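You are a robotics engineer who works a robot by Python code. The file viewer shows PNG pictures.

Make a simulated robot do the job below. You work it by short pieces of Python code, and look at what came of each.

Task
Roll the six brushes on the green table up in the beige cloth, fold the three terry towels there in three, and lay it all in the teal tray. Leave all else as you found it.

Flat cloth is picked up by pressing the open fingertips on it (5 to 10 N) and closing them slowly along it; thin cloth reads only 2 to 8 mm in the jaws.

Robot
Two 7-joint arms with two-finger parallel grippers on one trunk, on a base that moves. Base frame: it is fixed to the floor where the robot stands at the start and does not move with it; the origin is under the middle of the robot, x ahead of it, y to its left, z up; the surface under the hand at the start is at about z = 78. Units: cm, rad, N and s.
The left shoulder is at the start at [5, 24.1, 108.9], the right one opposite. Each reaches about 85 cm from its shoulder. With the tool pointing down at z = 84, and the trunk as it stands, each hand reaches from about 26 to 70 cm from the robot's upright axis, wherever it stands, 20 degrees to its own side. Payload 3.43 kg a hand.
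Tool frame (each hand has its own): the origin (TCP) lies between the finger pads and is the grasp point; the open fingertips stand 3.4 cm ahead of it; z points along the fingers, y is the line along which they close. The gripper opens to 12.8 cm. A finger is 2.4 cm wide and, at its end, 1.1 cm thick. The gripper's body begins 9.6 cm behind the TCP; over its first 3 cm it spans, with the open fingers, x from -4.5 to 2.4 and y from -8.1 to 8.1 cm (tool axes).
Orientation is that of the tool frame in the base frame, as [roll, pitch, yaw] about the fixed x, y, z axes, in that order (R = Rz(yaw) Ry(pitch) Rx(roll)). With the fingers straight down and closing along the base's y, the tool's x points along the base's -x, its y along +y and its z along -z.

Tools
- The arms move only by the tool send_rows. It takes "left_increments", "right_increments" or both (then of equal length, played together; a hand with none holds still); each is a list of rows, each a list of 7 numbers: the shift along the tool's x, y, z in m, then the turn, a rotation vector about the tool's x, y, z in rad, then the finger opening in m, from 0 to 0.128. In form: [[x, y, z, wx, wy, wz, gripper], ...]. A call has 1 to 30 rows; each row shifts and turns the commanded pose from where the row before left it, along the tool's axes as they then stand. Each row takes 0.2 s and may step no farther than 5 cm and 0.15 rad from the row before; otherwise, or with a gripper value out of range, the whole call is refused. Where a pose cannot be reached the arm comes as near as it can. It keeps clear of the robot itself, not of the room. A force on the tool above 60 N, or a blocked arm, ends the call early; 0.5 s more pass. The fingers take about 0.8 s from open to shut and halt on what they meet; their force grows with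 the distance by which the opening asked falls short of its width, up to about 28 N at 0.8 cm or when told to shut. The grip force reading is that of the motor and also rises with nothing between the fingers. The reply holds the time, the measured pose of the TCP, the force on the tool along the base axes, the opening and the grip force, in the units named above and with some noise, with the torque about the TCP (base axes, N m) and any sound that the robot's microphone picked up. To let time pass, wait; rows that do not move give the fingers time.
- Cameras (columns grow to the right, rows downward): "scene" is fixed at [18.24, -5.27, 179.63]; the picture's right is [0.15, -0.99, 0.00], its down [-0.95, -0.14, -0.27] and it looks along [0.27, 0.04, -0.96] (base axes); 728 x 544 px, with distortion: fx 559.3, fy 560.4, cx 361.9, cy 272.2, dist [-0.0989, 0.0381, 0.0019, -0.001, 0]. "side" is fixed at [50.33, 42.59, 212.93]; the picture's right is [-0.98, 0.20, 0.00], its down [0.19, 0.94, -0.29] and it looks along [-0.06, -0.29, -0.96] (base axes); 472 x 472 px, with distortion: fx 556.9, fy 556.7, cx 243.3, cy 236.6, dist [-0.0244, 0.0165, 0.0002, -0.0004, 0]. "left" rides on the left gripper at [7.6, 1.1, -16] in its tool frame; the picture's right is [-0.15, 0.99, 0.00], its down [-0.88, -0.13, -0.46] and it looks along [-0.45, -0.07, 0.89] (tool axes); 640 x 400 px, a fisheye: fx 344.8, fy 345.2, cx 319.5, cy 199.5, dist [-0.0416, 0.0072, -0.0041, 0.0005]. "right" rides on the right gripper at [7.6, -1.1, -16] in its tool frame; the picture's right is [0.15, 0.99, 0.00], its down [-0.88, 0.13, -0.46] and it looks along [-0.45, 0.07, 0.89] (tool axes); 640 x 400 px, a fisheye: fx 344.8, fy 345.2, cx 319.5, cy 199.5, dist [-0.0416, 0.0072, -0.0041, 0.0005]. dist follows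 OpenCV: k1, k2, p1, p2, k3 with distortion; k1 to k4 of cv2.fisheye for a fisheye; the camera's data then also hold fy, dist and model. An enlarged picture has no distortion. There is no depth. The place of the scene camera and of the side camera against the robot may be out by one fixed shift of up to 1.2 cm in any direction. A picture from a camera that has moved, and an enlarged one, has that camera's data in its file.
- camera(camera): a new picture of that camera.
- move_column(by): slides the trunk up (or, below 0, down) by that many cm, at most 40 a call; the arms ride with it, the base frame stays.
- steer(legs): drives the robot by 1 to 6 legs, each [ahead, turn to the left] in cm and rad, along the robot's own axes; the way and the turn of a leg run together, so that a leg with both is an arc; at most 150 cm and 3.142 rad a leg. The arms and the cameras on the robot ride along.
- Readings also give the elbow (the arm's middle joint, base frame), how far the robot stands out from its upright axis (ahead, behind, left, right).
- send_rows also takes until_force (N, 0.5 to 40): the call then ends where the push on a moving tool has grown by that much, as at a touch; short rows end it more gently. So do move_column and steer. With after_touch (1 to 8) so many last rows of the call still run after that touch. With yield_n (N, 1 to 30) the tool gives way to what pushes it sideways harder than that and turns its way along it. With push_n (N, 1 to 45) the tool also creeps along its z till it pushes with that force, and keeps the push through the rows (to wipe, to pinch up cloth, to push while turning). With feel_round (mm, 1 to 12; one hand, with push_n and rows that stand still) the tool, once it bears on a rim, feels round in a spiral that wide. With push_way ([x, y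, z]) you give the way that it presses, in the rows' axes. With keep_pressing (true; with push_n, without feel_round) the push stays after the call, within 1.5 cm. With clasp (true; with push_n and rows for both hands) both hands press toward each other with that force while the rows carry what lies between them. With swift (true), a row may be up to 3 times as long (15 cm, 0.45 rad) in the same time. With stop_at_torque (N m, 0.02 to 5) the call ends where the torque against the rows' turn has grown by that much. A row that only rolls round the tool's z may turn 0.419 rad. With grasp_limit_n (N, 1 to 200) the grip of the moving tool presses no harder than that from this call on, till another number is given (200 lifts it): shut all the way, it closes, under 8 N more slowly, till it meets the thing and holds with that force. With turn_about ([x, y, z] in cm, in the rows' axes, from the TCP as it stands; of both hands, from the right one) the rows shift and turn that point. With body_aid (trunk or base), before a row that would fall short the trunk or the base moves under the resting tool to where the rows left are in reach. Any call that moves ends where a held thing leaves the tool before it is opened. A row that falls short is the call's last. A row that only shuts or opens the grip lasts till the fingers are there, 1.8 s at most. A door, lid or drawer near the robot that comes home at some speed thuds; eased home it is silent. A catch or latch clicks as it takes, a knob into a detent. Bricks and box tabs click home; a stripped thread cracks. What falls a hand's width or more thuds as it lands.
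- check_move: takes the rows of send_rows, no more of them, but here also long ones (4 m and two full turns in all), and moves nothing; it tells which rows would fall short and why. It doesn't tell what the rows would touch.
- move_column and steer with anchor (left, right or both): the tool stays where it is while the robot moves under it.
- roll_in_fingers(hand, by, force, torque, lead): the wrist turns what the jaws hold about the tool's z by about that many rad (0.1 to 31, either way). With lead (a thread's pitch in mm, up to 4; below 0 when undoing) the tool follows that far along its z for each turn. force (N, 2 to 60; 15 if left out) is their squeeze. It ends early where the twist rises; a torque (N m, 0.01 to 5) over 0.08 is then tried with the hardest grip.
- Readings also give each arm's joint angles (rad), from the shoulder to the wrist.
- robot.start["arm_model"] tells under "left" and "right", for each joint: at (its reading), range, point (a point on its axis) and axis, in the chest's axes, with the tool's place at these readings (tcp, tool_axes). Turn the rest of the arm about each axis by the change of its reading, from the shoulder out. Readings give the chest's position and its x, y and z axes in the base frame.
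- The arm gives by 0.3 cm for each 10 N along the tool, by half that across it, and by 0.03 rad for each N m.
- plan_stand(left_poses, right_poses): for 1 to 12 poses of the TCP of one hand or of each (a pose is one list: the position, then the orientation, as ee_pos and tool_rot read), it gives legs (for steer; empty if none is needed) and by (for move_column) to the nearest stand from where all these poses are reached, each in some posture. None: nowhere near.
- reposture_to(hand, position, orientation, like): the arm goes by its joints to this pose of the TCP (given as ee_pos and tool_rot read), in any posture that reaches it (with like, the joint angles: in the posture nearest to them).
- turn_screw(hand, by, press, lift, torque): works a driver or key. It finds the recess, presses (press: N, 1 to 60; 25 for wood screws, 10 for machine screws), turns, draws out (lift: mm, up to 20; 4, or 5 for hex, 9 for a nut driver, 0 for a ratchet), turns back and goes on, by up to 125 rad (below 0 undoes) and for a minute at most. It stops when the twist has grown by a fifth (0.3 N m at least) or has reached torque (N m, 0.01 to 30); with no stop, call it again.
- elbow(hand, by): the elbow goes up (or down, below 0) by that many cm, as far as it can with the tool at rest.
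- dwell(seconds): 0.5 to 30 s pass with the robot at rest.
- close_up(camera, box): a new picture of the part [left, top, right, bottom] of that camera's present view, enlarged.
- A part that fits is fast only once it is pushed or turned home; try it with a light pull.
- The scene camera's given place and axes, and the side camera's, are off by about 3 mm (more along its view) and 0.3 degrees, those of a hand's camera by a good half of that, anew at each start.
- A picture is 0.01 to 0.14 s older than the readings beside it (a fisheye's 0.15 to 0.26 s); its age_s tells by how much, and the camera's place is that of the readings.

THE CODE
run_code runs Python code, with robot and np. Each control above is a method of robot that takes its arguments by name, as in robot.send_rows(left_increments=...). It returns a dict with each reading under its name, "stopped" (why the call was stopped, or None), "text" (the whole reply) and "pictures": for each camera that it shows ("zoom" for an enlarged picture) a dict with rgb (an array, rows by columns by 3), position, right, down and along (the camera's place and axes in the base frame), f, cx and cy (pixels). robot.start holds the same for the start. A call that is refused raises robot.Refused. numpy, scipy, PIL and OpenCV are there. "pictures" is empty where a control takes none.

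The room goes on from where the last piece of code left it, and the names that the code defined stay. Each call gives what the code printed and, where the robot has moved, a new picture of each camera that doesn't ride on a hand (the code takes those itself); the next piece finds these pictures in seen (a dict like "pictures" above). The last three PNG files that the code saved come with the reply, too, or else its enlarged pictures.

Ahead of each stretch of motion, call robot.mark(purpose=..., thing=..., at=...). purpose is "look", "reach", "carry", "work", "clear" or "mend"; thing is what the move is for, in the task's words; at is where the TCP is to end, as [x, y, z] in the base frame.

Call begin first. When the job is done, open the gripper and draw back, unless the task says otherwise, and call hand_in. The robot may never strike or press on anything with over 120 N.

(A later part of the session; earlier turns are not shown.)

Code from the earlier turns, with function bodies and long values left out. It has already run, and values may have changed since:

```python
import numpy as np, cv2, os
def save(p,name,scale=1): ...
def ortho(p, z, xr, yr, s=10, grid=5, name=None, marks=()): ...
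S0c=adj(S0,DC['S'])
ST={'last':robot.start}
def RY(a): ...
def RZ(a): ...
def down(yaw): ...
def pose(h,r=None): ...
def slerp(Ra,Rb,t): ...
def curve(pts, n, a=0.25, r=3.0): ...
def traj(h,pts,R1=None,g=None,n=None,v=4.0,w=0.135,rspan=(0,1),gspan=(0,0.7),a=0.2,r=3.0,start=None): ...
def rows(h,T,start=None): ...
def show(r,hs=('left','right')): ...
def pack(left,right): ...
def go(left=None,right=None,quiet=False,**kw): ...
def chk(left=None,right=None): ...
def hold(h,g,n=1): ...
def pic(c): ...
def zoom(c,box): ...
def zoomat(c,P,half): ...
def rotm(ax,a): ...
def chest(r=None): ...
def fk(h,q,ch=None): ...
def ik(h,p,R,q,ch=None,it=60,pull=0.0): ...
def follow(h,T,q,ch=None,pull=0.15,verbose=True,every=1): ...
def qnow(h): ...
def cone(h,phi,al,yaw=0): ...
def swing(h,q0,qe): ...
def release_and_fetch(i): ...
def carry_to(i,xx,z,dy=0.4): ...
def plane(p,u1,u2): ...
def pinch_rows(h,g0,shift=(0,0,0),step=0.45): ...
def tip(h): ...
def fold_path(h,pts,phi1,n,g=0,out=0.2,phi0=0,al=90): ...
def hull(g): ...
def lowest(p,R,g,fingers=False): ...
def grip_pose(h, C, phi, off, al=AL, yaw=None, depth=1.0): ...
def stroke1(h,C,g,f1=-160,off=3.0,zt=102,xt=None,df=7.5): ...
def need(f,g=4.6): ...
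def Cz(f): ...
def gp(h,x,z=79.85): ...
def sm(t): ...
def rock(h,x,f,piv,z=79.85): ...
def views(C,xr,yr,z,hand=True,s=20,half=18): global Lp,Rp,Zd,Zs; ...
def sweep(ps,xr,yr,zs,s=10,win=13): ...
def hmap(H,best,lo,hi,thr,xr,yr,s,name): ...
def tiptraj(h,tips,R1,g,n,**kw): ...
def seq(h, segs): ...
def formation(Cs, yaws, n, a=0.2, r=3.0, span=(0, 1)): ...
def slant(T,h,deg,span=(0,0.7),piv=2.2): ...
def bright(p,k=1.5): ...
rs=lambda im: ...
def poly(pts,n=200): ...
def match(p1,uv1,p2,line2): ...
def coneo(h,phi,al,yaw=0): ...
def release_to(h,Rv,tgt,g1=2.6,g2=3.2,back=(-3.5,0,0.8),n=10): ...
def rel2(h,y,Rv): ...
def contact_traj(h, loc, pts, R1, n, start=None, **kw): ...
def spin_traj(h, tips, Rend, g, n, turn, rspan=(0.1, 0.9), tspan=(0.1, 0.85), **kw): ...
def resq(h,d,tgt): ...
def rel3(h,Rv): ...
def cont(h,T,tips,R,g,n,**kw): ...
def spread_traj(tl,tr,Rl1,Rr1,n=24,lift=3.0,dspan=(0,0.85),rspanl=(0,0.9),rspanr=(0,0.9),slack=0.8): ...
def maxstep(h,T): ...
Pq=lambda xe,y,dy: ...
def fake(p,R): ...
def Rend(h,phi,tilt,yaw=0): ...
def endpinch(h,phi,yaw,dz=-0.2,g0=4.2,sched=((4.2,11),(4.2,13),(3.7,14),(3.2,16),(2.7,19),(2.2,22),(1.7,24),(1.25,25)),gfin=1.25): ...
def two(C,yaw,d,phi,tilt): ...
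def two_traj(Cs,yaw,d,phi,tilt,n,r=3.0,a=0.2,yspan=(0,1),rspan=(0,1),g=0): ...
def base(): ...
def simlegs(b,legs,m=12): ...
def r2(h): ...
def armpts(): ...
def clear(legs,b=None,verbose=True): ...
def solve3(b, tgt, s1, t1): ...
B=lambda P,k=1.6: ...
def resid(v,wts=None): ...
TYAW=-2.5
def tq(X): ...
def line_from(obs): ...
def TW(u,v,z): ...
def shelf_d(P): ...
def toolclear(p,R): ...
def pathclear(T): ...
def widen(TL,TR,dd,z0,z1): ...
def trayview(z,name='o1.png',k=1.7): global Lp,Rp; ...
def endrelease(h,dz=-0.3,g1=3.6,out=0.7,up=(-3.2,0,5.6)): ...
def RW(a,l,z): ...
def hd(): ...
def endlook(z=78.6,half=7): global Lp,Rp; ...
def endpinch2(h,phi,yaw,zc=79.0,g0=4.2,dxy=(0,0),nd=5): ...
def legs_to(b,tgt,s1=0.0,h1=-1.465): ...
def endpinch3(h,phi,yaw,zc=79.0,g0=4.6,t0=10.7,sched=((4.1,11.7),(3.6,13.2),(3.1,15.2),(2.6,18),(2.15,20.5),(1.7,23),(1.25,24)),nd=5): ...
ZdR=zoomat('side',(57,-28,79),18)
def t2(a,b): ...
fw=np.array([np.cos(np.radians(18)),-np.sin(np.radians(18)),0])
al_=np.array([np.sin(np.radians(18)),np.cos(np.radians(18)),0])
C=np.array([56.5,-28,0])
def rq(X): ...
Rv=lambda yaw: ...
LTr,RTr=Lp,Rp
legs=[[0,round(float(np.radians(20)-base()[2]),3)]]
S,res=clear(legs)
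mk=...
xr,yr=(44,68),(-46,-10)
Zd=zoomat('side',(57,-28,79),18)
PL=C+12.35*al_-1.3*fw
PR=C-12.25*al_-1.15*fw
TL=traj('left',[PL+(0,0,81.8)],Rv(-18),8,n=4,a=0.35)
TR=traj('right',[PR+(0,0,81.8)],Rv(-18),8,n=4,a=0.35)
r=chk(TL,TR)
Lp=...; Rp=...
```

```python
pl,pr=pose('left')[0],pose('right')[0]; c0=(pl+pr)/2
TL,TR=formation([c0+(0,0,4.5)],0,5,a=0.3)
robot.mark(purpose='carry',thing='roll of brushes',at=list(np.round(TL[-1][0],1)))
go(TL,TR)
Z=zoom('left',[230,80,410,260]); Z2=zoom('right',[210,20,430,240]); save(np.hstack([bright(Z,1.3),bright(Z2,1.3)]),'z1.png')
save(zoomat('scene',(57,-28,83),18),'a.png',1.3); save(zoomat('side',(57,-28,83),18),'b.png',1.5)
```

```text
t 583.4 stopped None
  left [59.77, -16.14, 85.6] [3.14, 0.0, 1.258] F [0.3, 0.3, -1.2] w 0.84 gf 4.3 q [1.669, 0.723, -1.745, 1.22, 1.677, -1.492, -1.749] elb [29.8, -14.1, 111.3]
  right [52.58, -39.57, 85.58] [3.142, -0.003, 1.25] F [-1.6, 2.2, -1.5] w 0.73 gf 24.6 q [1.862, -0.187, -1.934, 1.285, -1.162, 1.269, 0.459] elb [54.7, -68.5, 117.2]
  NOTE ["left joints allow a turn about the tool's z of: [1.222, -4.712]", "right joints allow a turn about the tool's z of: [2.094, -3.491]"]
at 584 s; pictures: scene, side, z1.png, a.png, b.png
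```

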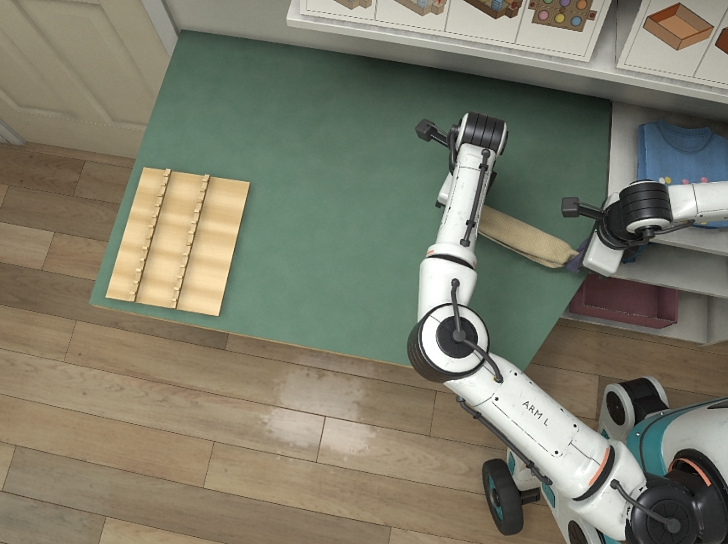

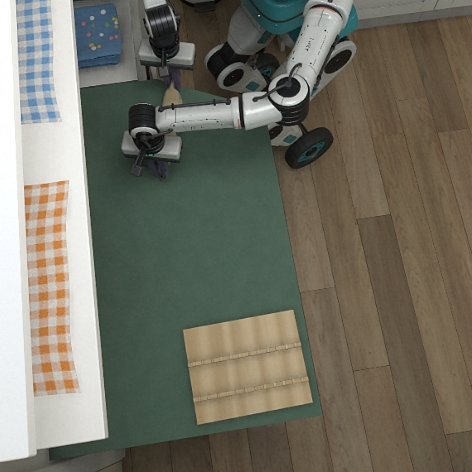

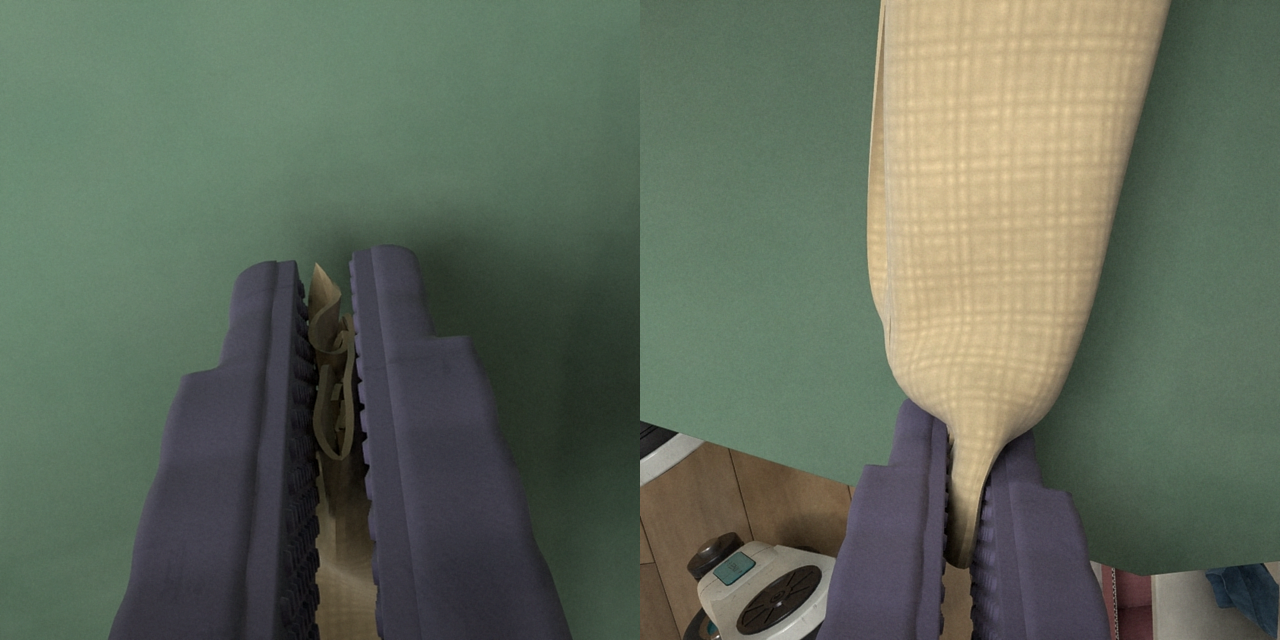

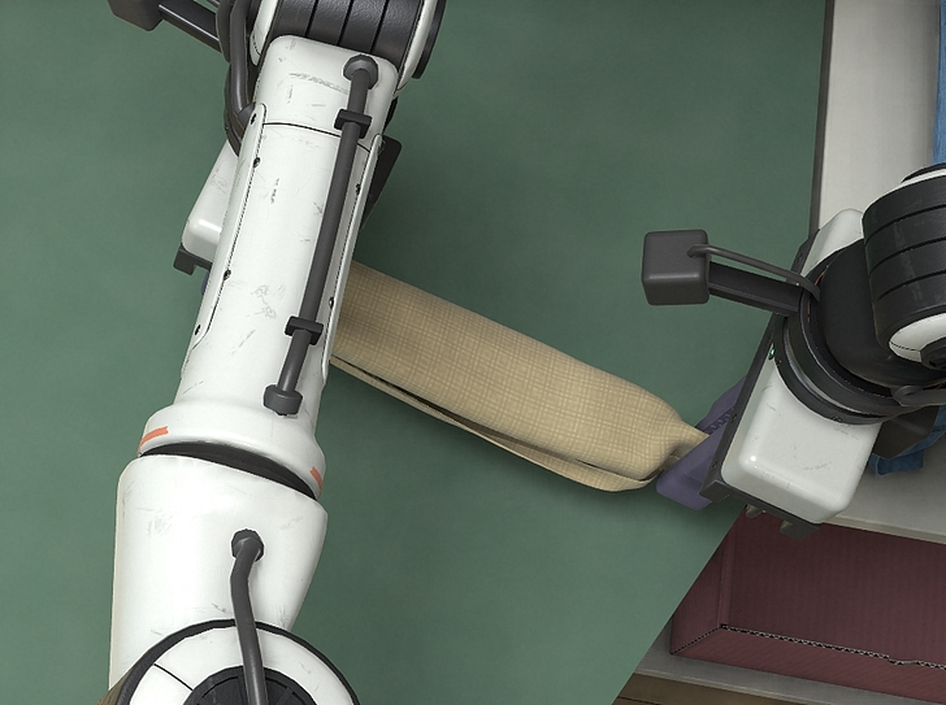

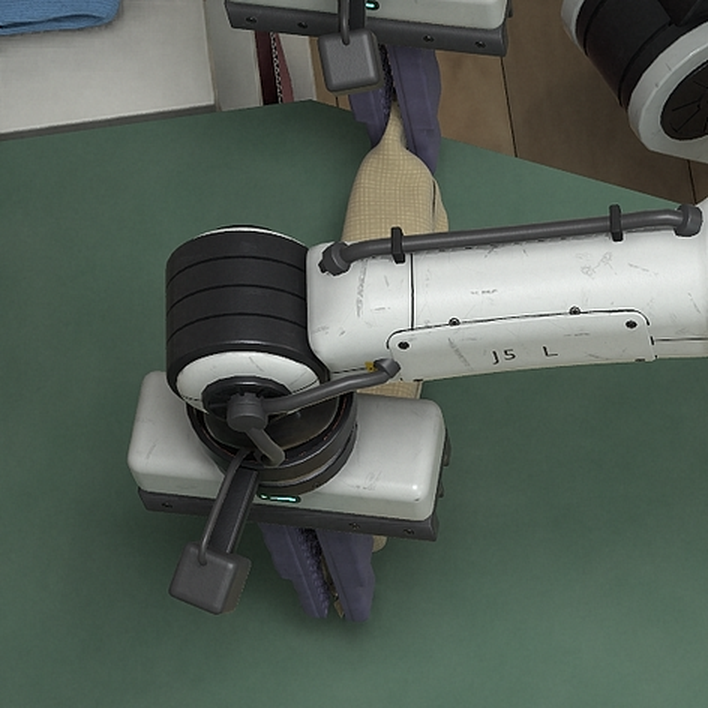

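```python
def roll_traj(Cs,yaw,phi,n,r=3.0,a=0.2,yspan=(0,1),rspan=(0,1),g=0,d=None):
    a0,b0=tip('left'),tip('right'); c0=(a0+b0)/2; v=a0-b0; d0=np.linalg.norm(v[:2]); y0=np.degrees(np.arctan2(-v[0],v[1])); dz0=v[2]; d=d0 if d is None else d
    Rl0,Rr0=RZ(-y0)@pose('left')[1],RZ(-y0)@pose('right')[1]; R1=RY(phi)@down(-90)
    P,u,_=curve([c0]+list(Cs),n,a,r); TL=[];TR=[]
    for c,t in zip(P,u):
        f=lambda sp: float(np.clip((t-sp[0])/(sp[1]-sp[0]),0,1))
        Q=RZ(y0+(yaw-y0)*f(yspan)); w=Q@np.array([0,(d0+(d-d0)*f(rspan))/2,dz0/2*(1-t)])
        Rl=Q@slerp(Rl0,R1,f(rspan)); Rr=Q@slerp(Rr0,R1,f(rspan))
        TL.append((c+w-3.4*Rl[:,2],Rl,g)); TR.append((c-w-3.4*Rr[:,2],Rr,g))
    return TL,TR
c0=(tip('left')+tip('right'))/2; print(c0,np.linalg.norm(tip('left')-tip('right')))
TL,TR=roll_traj([c0+(-0.3,-1.5,7.5),RW(43,0,91.5)],hd()-2,-12,14,r=4,yspan=(0.15,1),rspan=(0.15,1),d=24.5)
print(pathclear(TL),pathclear(TR),maxstep('left',TL),maxstep('right',TR))
follow('left',TL,qnow('left'),every=4,pull=0); follow('right',TR,qnow('right'),every=4,pull=0)
r=chk(TL,TR)
```

```text
[ 56.17852711 -27.85077499  82.19000995] 24.498084682986182
6.4 3.7 (np.float64(2.7), np.float64(0.07)) (np.float64(2.66), np.float64(0.071))
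0 [ 59.8 -16.2  86. ] [ 1.68  0.72 -1.74  1.22  1.68 -1.5  -1.75] err 0.00 0.000 margin 0.51 elb [ 30. -14. 111.] wr [ 60. -16. 110.]
4 [ 58.  -19.4  93. ] [ 1.81  0.79 -1.7   1.41  1.72 -1.59 -1.49] err 0.00 0.000 margin 0.42 elb [ 28. -13. 114.] wr [ 57. -19. 117.]
8 [ 55.2 -28.9  94.1] [ 1.86  0.81 -1.69  1.8   1.7  -1.52 -0.86] err 0.00 0.000 margin 0.49 elb [ 27. -13. 116.] wr [ 52. -29. 118.]
12 [ 52.8 -37.9  94.8] [ 1.92  0.67 -1.68  2.02  1.67 -1.5  -0.28] err 0.00 0.000 margin 0.50 elb [ 30. -16. 118.] wr [ 48. -39. 118.]
13 [ 52.7 -38.4  94.8] [ 1.92  0.66 -1.67  2.03  1.66 -1.5  -0.24] err 0.00 0.000 margin 0.49 elb [ 30. -16. 118.] wr [ 48. -40. 118.]
0 [ 52.6 -39.7  86. ] [ 1.87 -0.18 -1.93  1.29 -1.16  1.27  0.46] err 0.00 0.000 margin 0.22 elb [ 55. -69. 118.] wr [ 53. -40. 110.]
4 [ 53.8 -43.5  93. ] [ 2.01 -0.04 -1.85  1.44 -1.13  1.37  0.35] err 0.00 0.000 margin 0.36 elb [ 55. -73. 122.] wr [ 53. -43. 117.]
8 [ 57.2 -53.4  94.1] [ 2.09  0.28 -1.87  1.81 -1.25  1.35  0.13] err 0.00 0.000 margin 0.66 elb [ 57. -83. 124.] wr [ 54. -54. 117.]
12 [ 60.2 -61.3  94.8] [ 2.14  0.59 -1.91  2.04 -1.36  1.33 -0.15] err 0.00 0.000 margin 0.48 elb [ 57. -92. 123.] wr [ 56. -63. 118.]
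13 [ 60.4 -61.7  94.8] [ 2.14  0.6  -1.91  2.05 -1.36  1.33 -0.17] err 0.00 0.000 margin 0.47 elb [ 57. -93. 123.] wr [ 56. -63. 118.]
every row is in reach
at 584 s; pictures: scene, side
```

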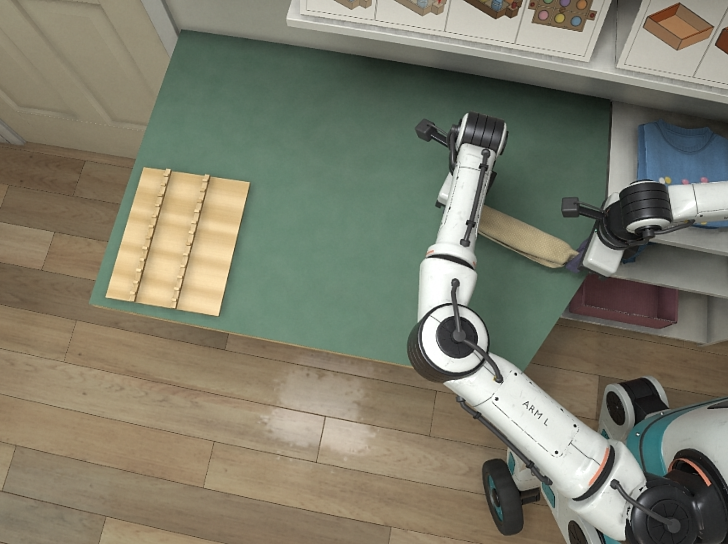

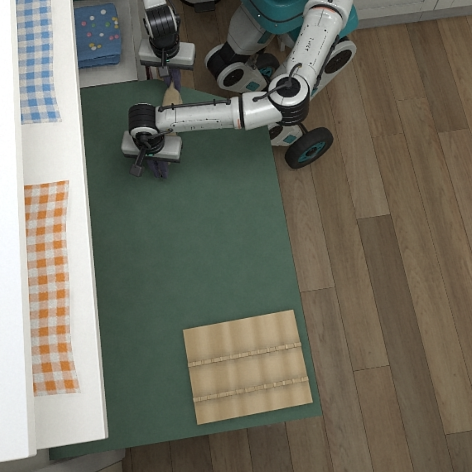

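```python
robot.mark(purpose='carry',thing='roll of brushes',at=[60,-70,95])
r=go(TL,TR)
b=base(); dth=round(float(-0.42-b[2]),3)
cl=[]
for h in ('left','right'):
    p,R=pose(h); o=np.r_[b[:2],0]
    cl.append(min(toolclear(o+RZ(t)@(p-o),RZ(t)@R) for t in np.linspace(0,np.degrees(dth),20)))
S,res=clear([[0,dth]]); print(cl)
if min(cl)>2.5 and min(res[k][0] for k in res)>2.5 and r['left_gripper_width']>0.6 and r['right_gripper_width']>0.5:
    r=robot.steer(legs=[[0,dth]]); ST['last']=r; show(r); print(r['robot x, y, heading'],r['chest position'])
trayview(80,k=1.4)
Z=zoom('left',[230,80,410,260]); Z2=zoom('right',[210,20,430,240]); save(np.hstack([bright(Z,1.3),bright(Z2,1.3)]),'z1.png')
TL,TR=roll_traj([(61.5,-91,91),TW(-7,0,88.3),TW(-4.4,0,84.5),TW(-4.3,0,80.4)],TYAW,-28,17,r=3,yspan=(0,0.55),rspan=(0.0,0.55))
print(pathclear(TL),pathclear(TR),maxstep('left',TL),maxstep('right',TR))
for (p,R,g),(q,Q,_) in list(zip(TL,TR))[::2]: print(tq(p+3.4*R[:,2]),tq(q+3.4*Q[:,2]),round(toolclear(p,R),1),round(toolclear(q,Q),1))
follow('left',TL,qnow('left'),every=4,pull=0); follow('right',TR,qnow('right'),every=4,pull=0)
r=chk(TL,TR)
```

```text
t 586.9 stopped None
  left [52.66, -38.34, 94.86] [2.934, 0.002, 1.887] F [-0.3, 0.9, -0.1] w 0.8 gf 3.5 q [1.939, 0.658, -1.693, 2.026, 1.677, -1.485, -0.251] elb [30.0, -15.7, 118.3]
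  right [60.41, -61.62, 94.79] [2.936, 0.002, 1.892] F [-2.8, 1.2, -0.2] w 0.66 gf 23.5 q [2.135, 0.602, -1.906, 2.042, -1.361, 1.337, -0.175] elb [57.0, -92.8, 122.9]
  NOTE ["left joints allow a turn about the tool's z of: [2.618, -3.316]", "right joints allow a turn about the tool's z of: [3.491, -2.793]"]
[[16.85, -64.67, -0.42]] {'table': (8.6, 4), 'cab': (16.7, 12), 'counter': (7.5, 4), 'bin': (37.5, 12), 'left_elb': (4.4, 12, 118), 'left_wr': (7.0, 11, 118), 'right_elb': (5.6, 0, 123), 'right_wr': (7.9, 1, 118)}
[np.float64(3.2750561023437683), np.float64(3.494885581869511)]
t 605.2 stopped None
  left [61.0, -70.72, 94.84] [2.936, 0.002, 1.115] F [0.9, 1.9, -0.1] w 0.53 gf 26.7 q [1.937, 0.658, -1.693, 2.025, 1.677, -1.485, -0.251] elb [60.5, -38.7, 118.2]
  right [50.24, -92.8, 94.75] [2.927, 0.002, 1.121] F [-0.7, 2.4, 0.8] w 0.66 gf 23.2 q [2.136, 0.602, -1.908, 2.051, -1.372, 1.333, -0.166] elb [26.1, -112.7, 122.9]
[17.11, -64.8, -0.423] [17.05, -64.77, 109.23]
2.8 2.8 (np.float64(1.95), np.float64(0.067)) (np.float64(2.49), np.float64(0.066))
[-14.63  22.7   91.5 ] [-2.420e+01  8.000e-02  9.142e+01] 3.3 12.7
[-14.12  21.06  91.39] [-22.22  -2.13  91.31] 3.6 11.3
[-13.29  18.19  91.21] [-18.85  -5.73  91.15] 4.3 9.2
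[-12.17  15.44  90.79] [-15.09  -8.95  90.74] 4.6 7.0
[-10.27  13.72  89.64] [-10.51 -10.84  89.6 ] 4.7 5.0
[-7.12 12.5  87.93] [ -7.12 -12.06  87.91] 2.8 2.8
[-4.85 12.28 84.83] [ -4.85 -12.28  84.82] 5.1 5.1
[-4.33 12.28 81.55] [ -4.33 -12.28  81.55] 5.3 5.3
[-4.3  12.28 80.4 ] [ -4.3  -12.28  80.4 ] 5.7 5.7
0 [ 61.  -70.9  94.8] [ 1.94  0.65 -1.69  2.02  1.67 -1.48 -0.24] err 0.00 0.000 margin 0.49 elb [ 61. -39. 118.] wr [ 57. -69. 118.]
4 [ 61.8 -75.5  94.4] [ 1.94  0.48 -1.73  1.95  1.55 -1.47  0.04] err 0.00 0.000 margin 0.53 elb [ 61. -44. 119.] wr [ 54. -73. 117.]
8 [ 64.1 -80.3  92.7] [ 1.92  0.26 -1.81  1.79  1.41 -1.5   0.32] err 0.00 0.000 margin 0.51 elb [ 60. -51. 119.] wr [ 53. -80. 114.]
12 [ 69.4 -82.   87.8] [ 1.81  0.22 -1.89  1.59  1.31 -1.39  0.22] err 0.00 0.000 margin 0.62 elb [ 61. -52. 116.] wr [ 58. -82. 109.]
16 [ 69.9 -82.   83.4] [ 1.74  0.21 -1.94  1.56  1.24 -1.33  0.25] err 0.00 0.000 margin 0.61 elb [ 61. -53. 114.] wr [ 59. -82. 104.]
0 [ 50.5 -93.1  94.7] [ 2.13  0.61 -1.91  2.05 -1.38  1.33 -0.18] err 0.00 0.000 margin 0.47 elb [  26. -113.  123.] wr [ 46. -91. 118.]
4 [ 55.1 -99.1  94.4] [ 2.08  0.72 -1.95  1.95 -1.52  1.24 -0.52] err 0.00 0.000 margin 0.56 elb [  24. -115.  121.] wr [ 48. -97. 117.]
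8 [  62.7 -104.8   92.6] [ 1.95  0.75 -1.95  1.71 -1.59  1.02 -0.95] err 0.00 0.000 margin 0.62 elb [  24. -116.  117.] wr [  52. -104.  114.]
12 [  68.3 -106.5   87.8] [ 1.8   0.61 -1.95  1.43 -1.57  0.91 -1.08] err 0.00 0.000 margin 0.62 elb [  29. -114.  115.] wr [  57. -106.  109.]
16 [  68.9 -106.6   83.4] [ 1.72  0.58 -1.98  1.39 -1.62  0.84 -1.07] err 0.00 0.000 margin 0.59 elb [  30. -114.  113.] wr [  58. -106.  104.]
every row is in reach
at 609 s; pictures: scene, side, o1.png, h.png, z1.png
```

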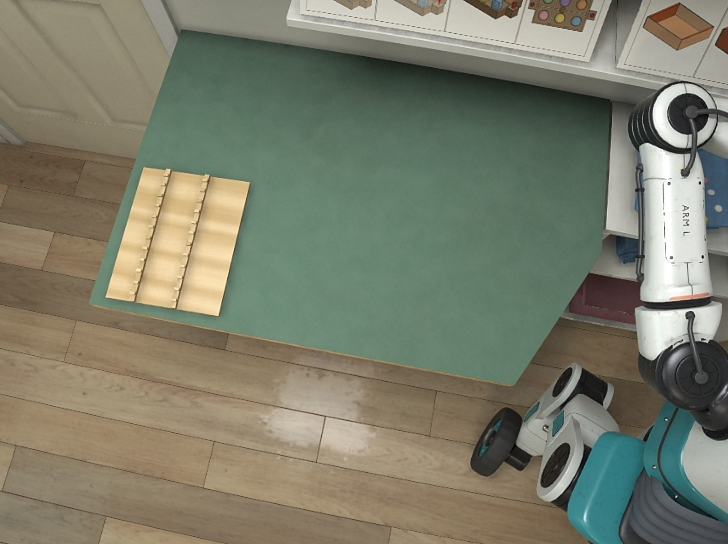

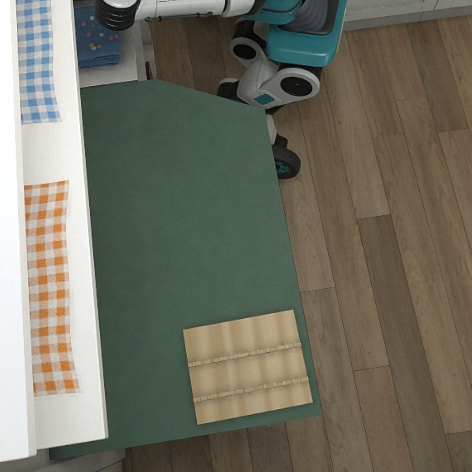

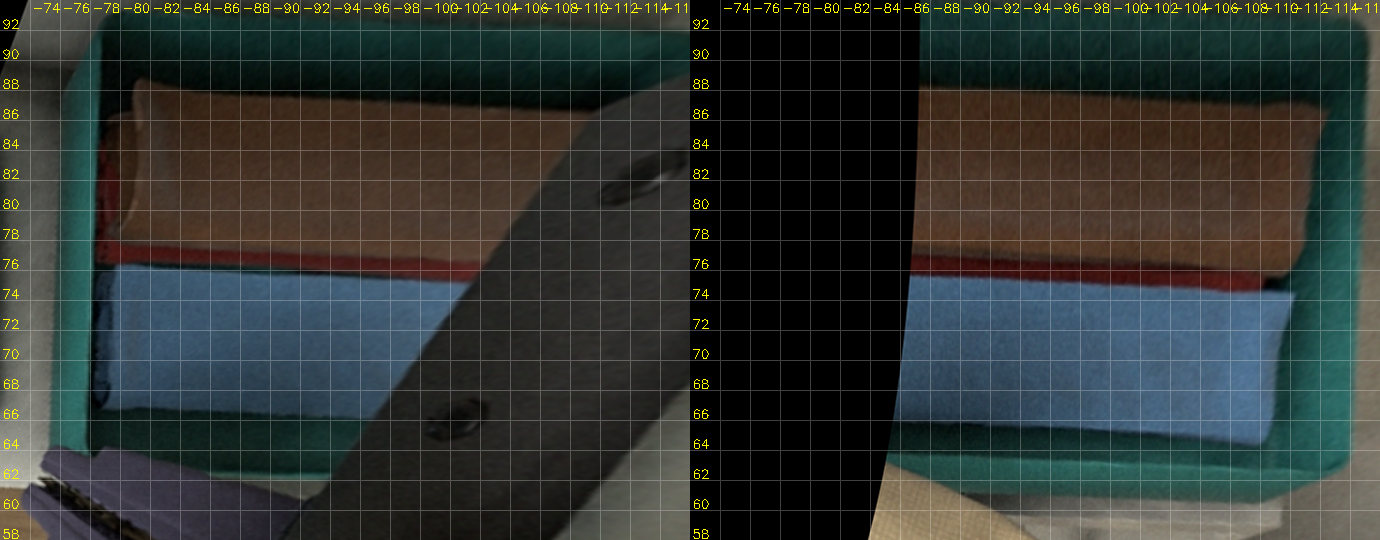

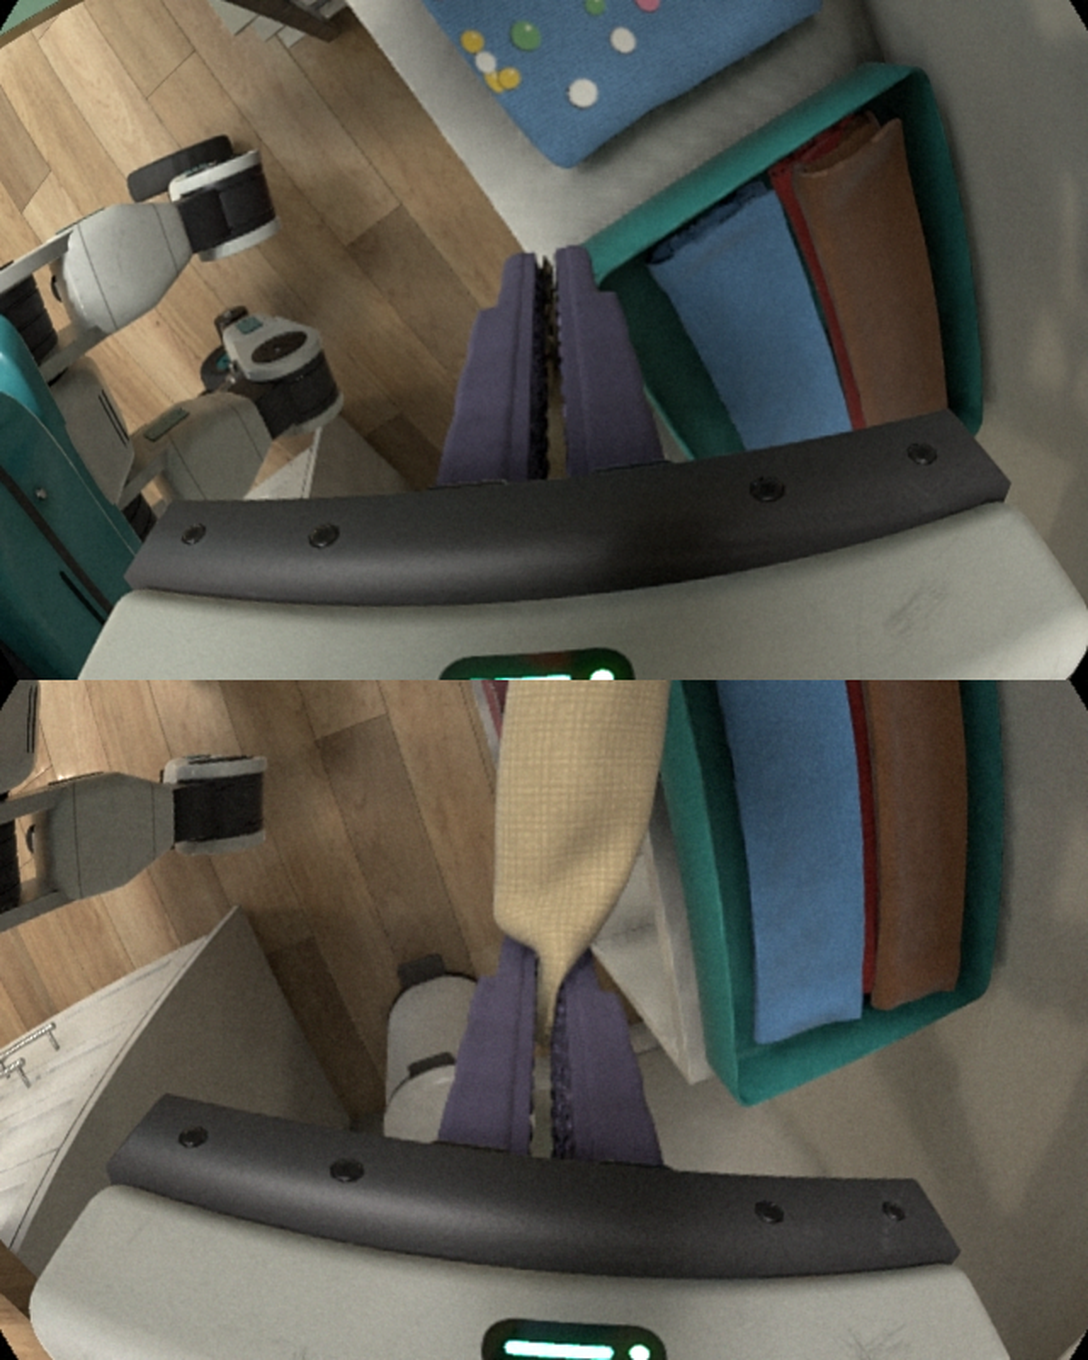

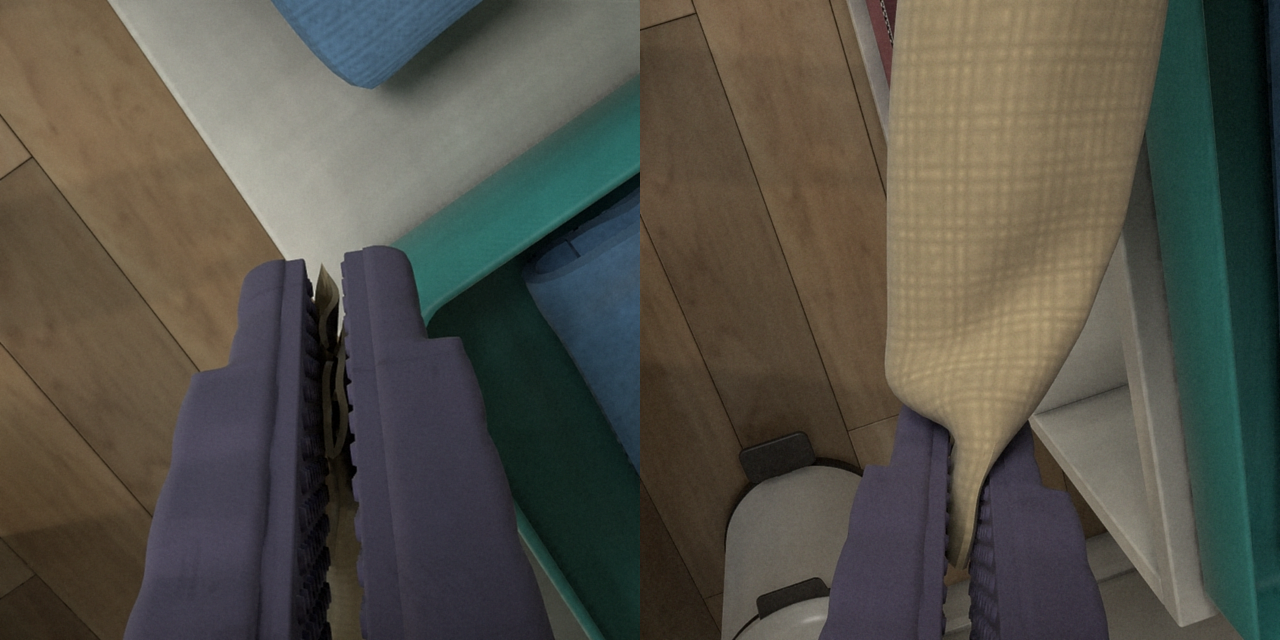

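```python
print(ST['last']['text'])
xr,yr=(58,94),(-84,-48)
Sn=pic('scene')
save(np.vstack([np.hstack([ortho(B(LTr,1.3),81.5,xr,yr,s=16,grid=2),ortho(B(Lp,1.3),81.5,xr,yr,s=16,grid=2)]),np.hstack([ortho(S0c,81.5,xr,yr,s=16,grid=2),ortho(Sn,81.5,xr,yr,s=16,grid=2)])]),'o1.png')
Z2=zoom('right',[230,0,450,200]); save(bright(Z2,1.5),'z1.png',1.3)
```

```text
time: 605.2
left_ee_pos: [61.0, -70.72, 94.84]
left_tool_rot: [2.936, 0.002, 1.115]
left_wrist_force: [0.9, 1.9, -0.1]
left_torque: [-0.47, 0.28, -0.04]
left_gripper_width: 0.53
left_gripper_force: 26.7
left_joint angles: [1.937, 0.658, -1.693, 2.025, 1.677, -1.485, -0.251]
left_elbow: [60.5, -38.7, 118.2]
right_ee_pos: [50.24, -92.8, 94.75]
right_tool_rot: [2.927, 0.002, 1.121]
right_wrist_force: [-0.7, 2.4, 0.8]
right_torque: [-0.49, 0.0, 0.15]
right_gripper_width: 0.66
right_gripper_force: 23.2
right_joint angles: [2.136, 0.602, -1.908, 2.051, -1.372, 1.333, -0.166]
right_elbow: [26.1, -112.7, 122.9]
trunk travel left (down, up): [-26.4, 13.7]
robot x, y, heading: [17.11, -64.8, -0.423]
stands out: [47.0, 28.0, 48.0, 47.0]
chest position: [17.05, -64.77, 109.23]
chest axes: [[0.9131, -0.4078, -0.0001], [0.4078, 0.9131, 0.0], [0.0, -0.0001, 1.0]]
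at 609 s; pictures: o1.png, z1.png
```

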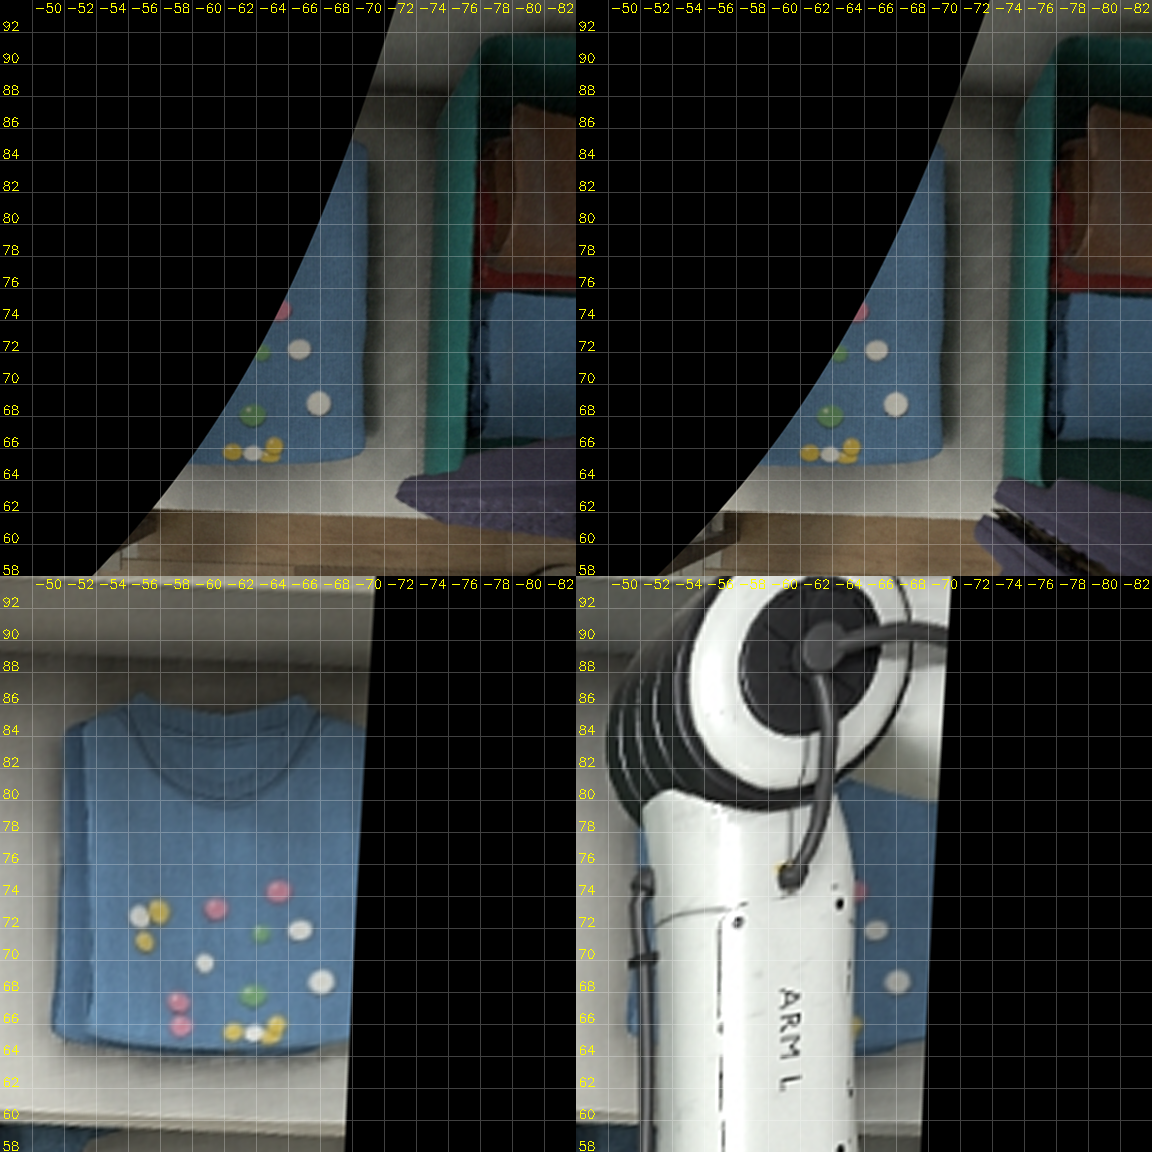

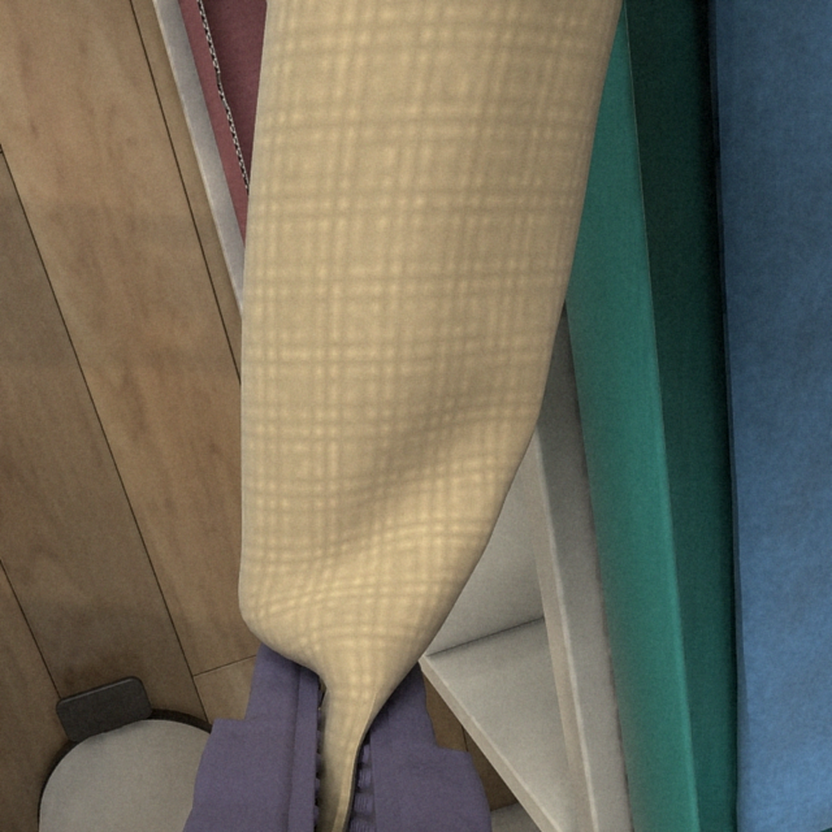

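```python
TL,TR=roll_traj([(60.5,-91.5,91),TW(-10.3,0,88.3),TW(-8.6,0,84.4),TW(-4.2,0,80.4)],TYAW,-28,18,r=2.5,yspan=(0,0.5),rspan=(0.0,0.55))
print(pathclear(TL),pathclear(TR),maxstep('left',TL),maxstep('right',TR))
for (p,R,g),(q,Q,_) in list(zip(TL,TR))[::2]: print(tq(p+3.4*R[:,2]),tq(q+3.4*Q[:,2]),round(toolclear(p,R),1),round(toolclear(q,Q),1))
r=chk(TL,TR)
if r['text'].startswith('every') and min(pathclear(TL),pathclear(TR))>2.5:
    robot.mark(purpose='carry',thing='roll of brushes',at=list(np.round(TL[-1][0],1)))
    go(TL,TR); trayview(81,k=1.5)
```

```text
3.4 5.4 (np.float64(1.8), np.float64(0.067)) (np.float64(2.33), np.float64(0.066))
[-14.67  22.71  91.5 ] [-24.25   0.1   91.42] 3.4 12.7
[-14.49  21.21  91.41] [-22.63  -1.96  91.33] 3.9 11.6
[-14.22  18.46  91.24] [-19.75  -5.47  91.18] 4.9 9.9
[-13.87  15.56  90.97] [-16.65  -8.84  90.91] 5.7 8.2
[-12.69  13.52  89.72] [-12.69 -11.04  89.67] 6.5 6.5
[-10.11  12.39  87.53] [-10.11 -12.17  87.5 ] 5.4 5.4
[-8.31 12.28 84.43] [ -8.31 -12.28  84.41] 6.4 6.4
[-5.86 12.28 81.92] [ -5.86 -12.28  81.91] 6.6 6.6
[-4.38 12.28 80.57] [ -4.38 -12.28  80.57] 5.7 5.7
every row is in reach
t 613.2 stopped None
  left [70.0, -81.98, 83.41] [2.651, 0.003, 1.524] F [-0.1, -0.2, 1.0] w 0.53 gf 26.6 q [1.747, 0.208, -1.95, 1.567, 1.25, -1.318, 0.248] elb [61.0, -53.0, 113.8]
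  right [68.92, -106.55, 83.39] [2.655, 0.0, 1.525] F [-0.9, 4.0, 0.8] w 0.63 gf 22.3 q [1.723, 0.574, -1.977, 1.386, -1.616, 0.84, -1.07] elb [30.0, -113.7, 112.5]
  NOTE ["left joints allow a turn about the tool's z of: [3.316, -3.84]", "right joints allow a turn about the tool's z of: [4.014, -1.92]"]
at 614 s; pictures: scene, side, o1.png, h.png
```

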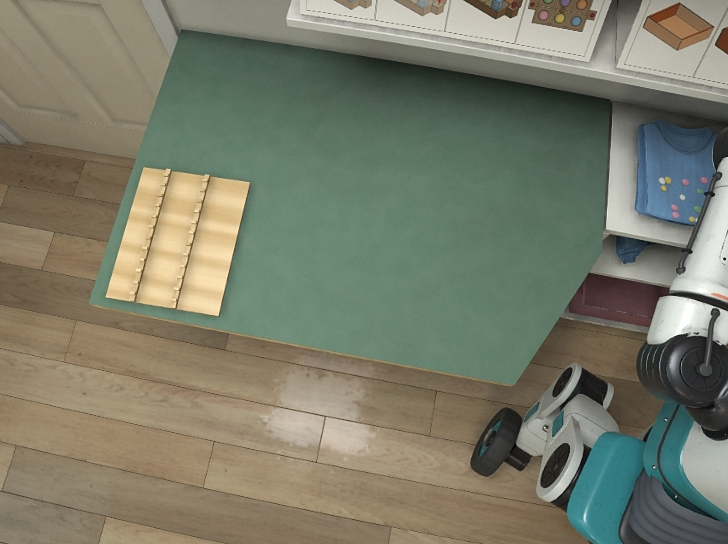

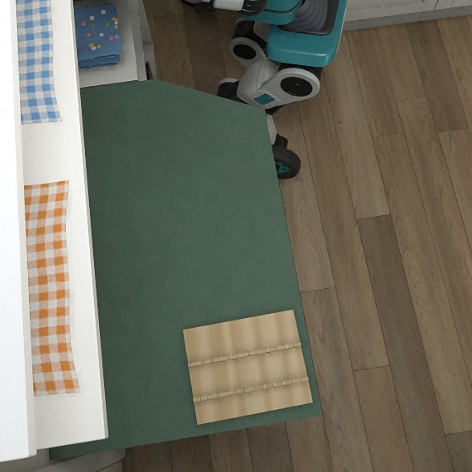

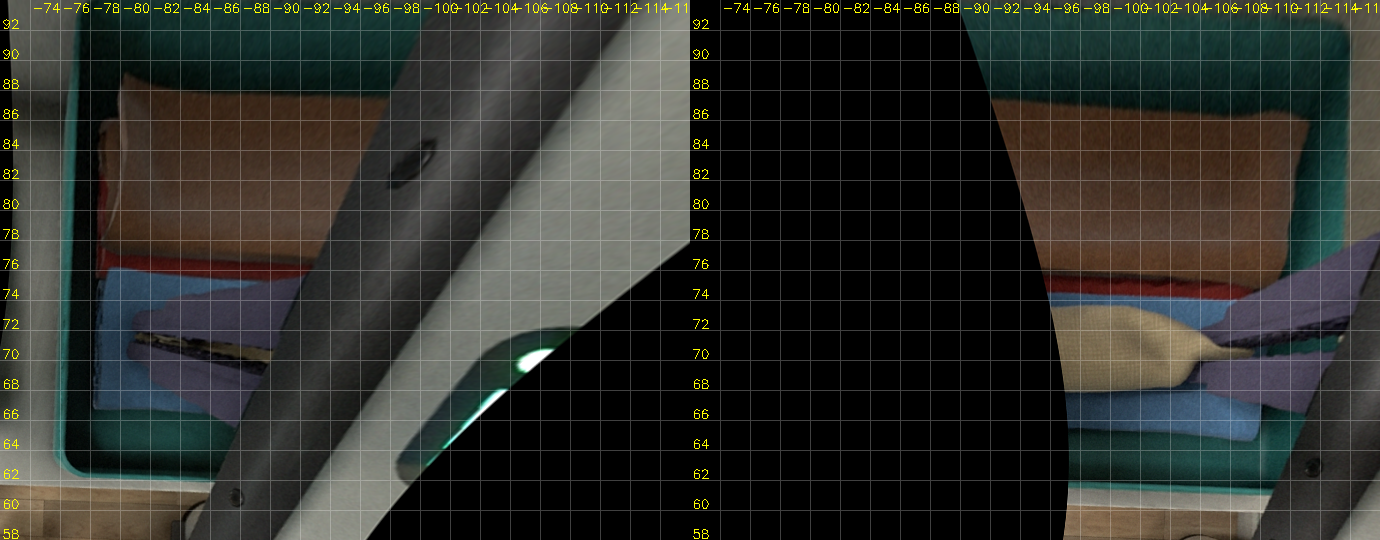

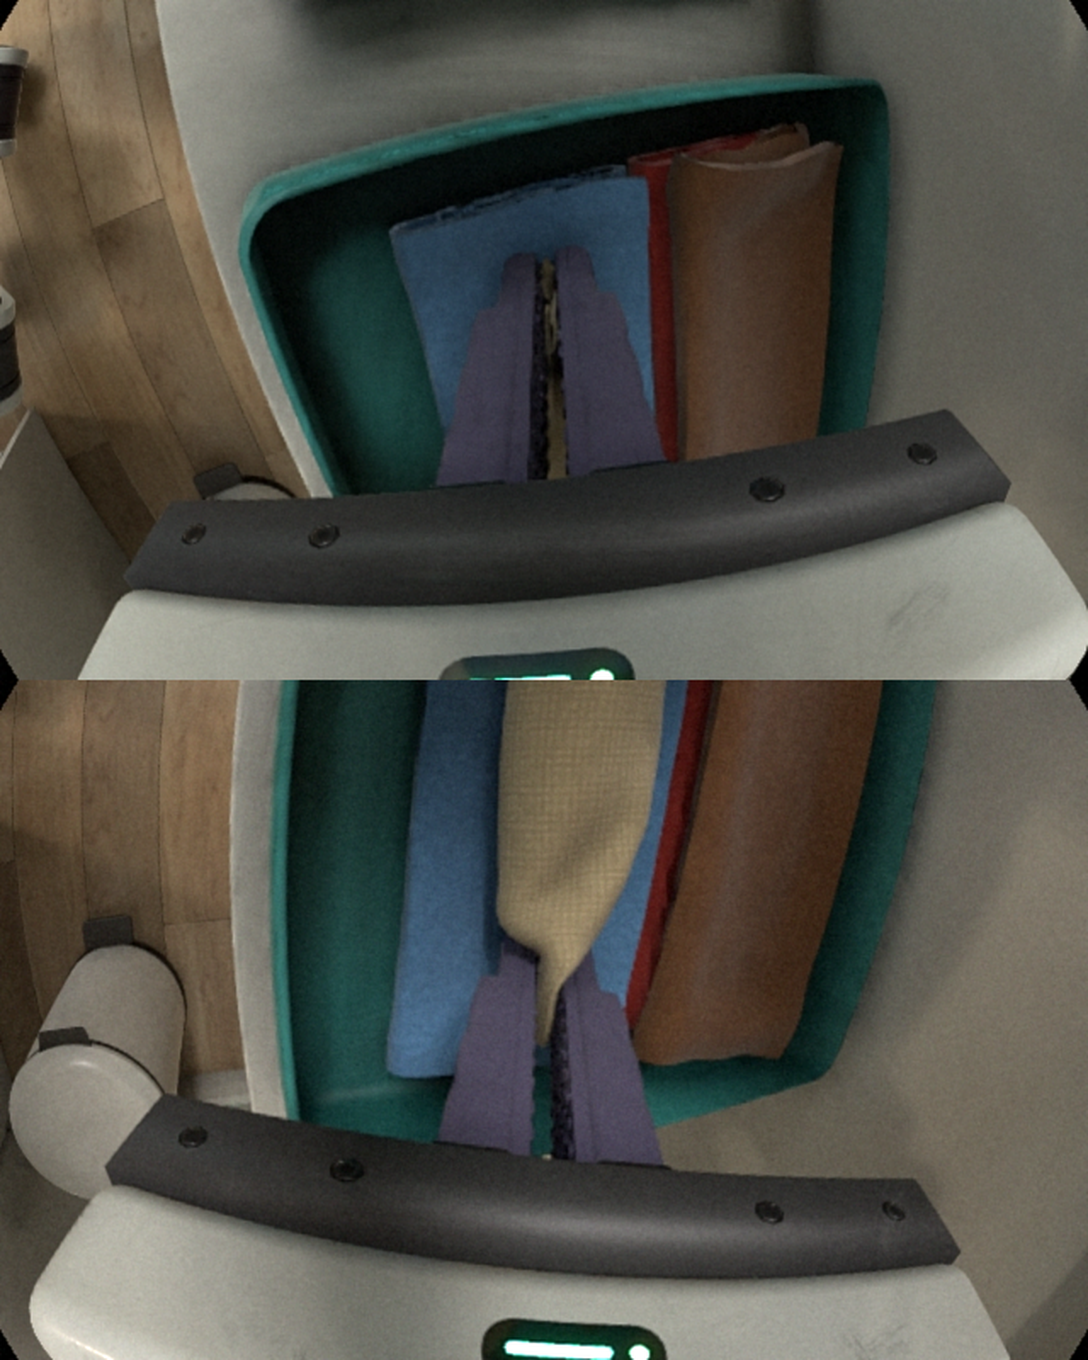

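```python
def rollrelease(h):
    t=tip(h); z=pose(h)[1][:,2]
    a=t+np.array([0,0,-0.15])-z*0.75
    return seq(h,[dict(tips=[a],g=4.4,n=5,gspan=(0,1),a=0.05),dict(tips=[a-z*7.5],g=4.8,n=6)])
TL=rollrelease('left'); TR=rollrelease('right')
print(pathclear(TL),pathclear(TR)); r=chk(TL,TR)
p,R,g=TL[5]; print(tq(p+R@np.array([0,2.2+1.9,0])),tq(p+R@np.array([0,-2.2-1.9,0])),tq(p+R@np.array([0,2.2+1.1,3.4])),tq(p+R@np.array([0,-2.2-1.1,3.4])))
if r['text'].startswith('every'):
    robot.mark(purpose='clear',thing='roll of brushes',at=list(np.round(TL[-1][0],1)))
    go(TL,TR); trayview(81,k=1.5)
    Z=zoom('left',[250,100,410,260]); Z2=zoom('right',[240,40,440,240]); save(np.hstack([bright(Z,1.8),bright(Z2,1.8)]),'z1.png')
```

```text
3.8 3.7
every row is in reach
[-2.89 12.33 86.43] [-10.12  12.34  82.56] [-1.99 12.31 83.05] [-7.81 12.32 79.94]
t 616.9 stopped None
  left [66.18, -81.81, 90.56] [2.651, 0.005, 1.527] F [0.3, 0.8, -0.3] w 4.79 gf 0.0 q [1.874, 0.218, -1.854, 1.689, 1.363, -1.449, 0.291] elb [60.3, -52.4, 118.0]
  right [65.15, -106.4, 90.55] [2.653, 0.0, 1.524] F [0.2, 2.7, -1.8] w 4.83 gf 0.0 q [1.873, 0.703, -1.941, 1.587, -1.592, 0.969, -1.026] elb [26.0, -115.6, 116.0]
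  NOTE ["left joints allow a turn about the tool's z of: [3.316, -2.793]", "right joints allow a turn about the tool's z of: [4.014, -1.92]"]
at 620 s; pictures: scene, side, o1.png, h.png, z1.png
```

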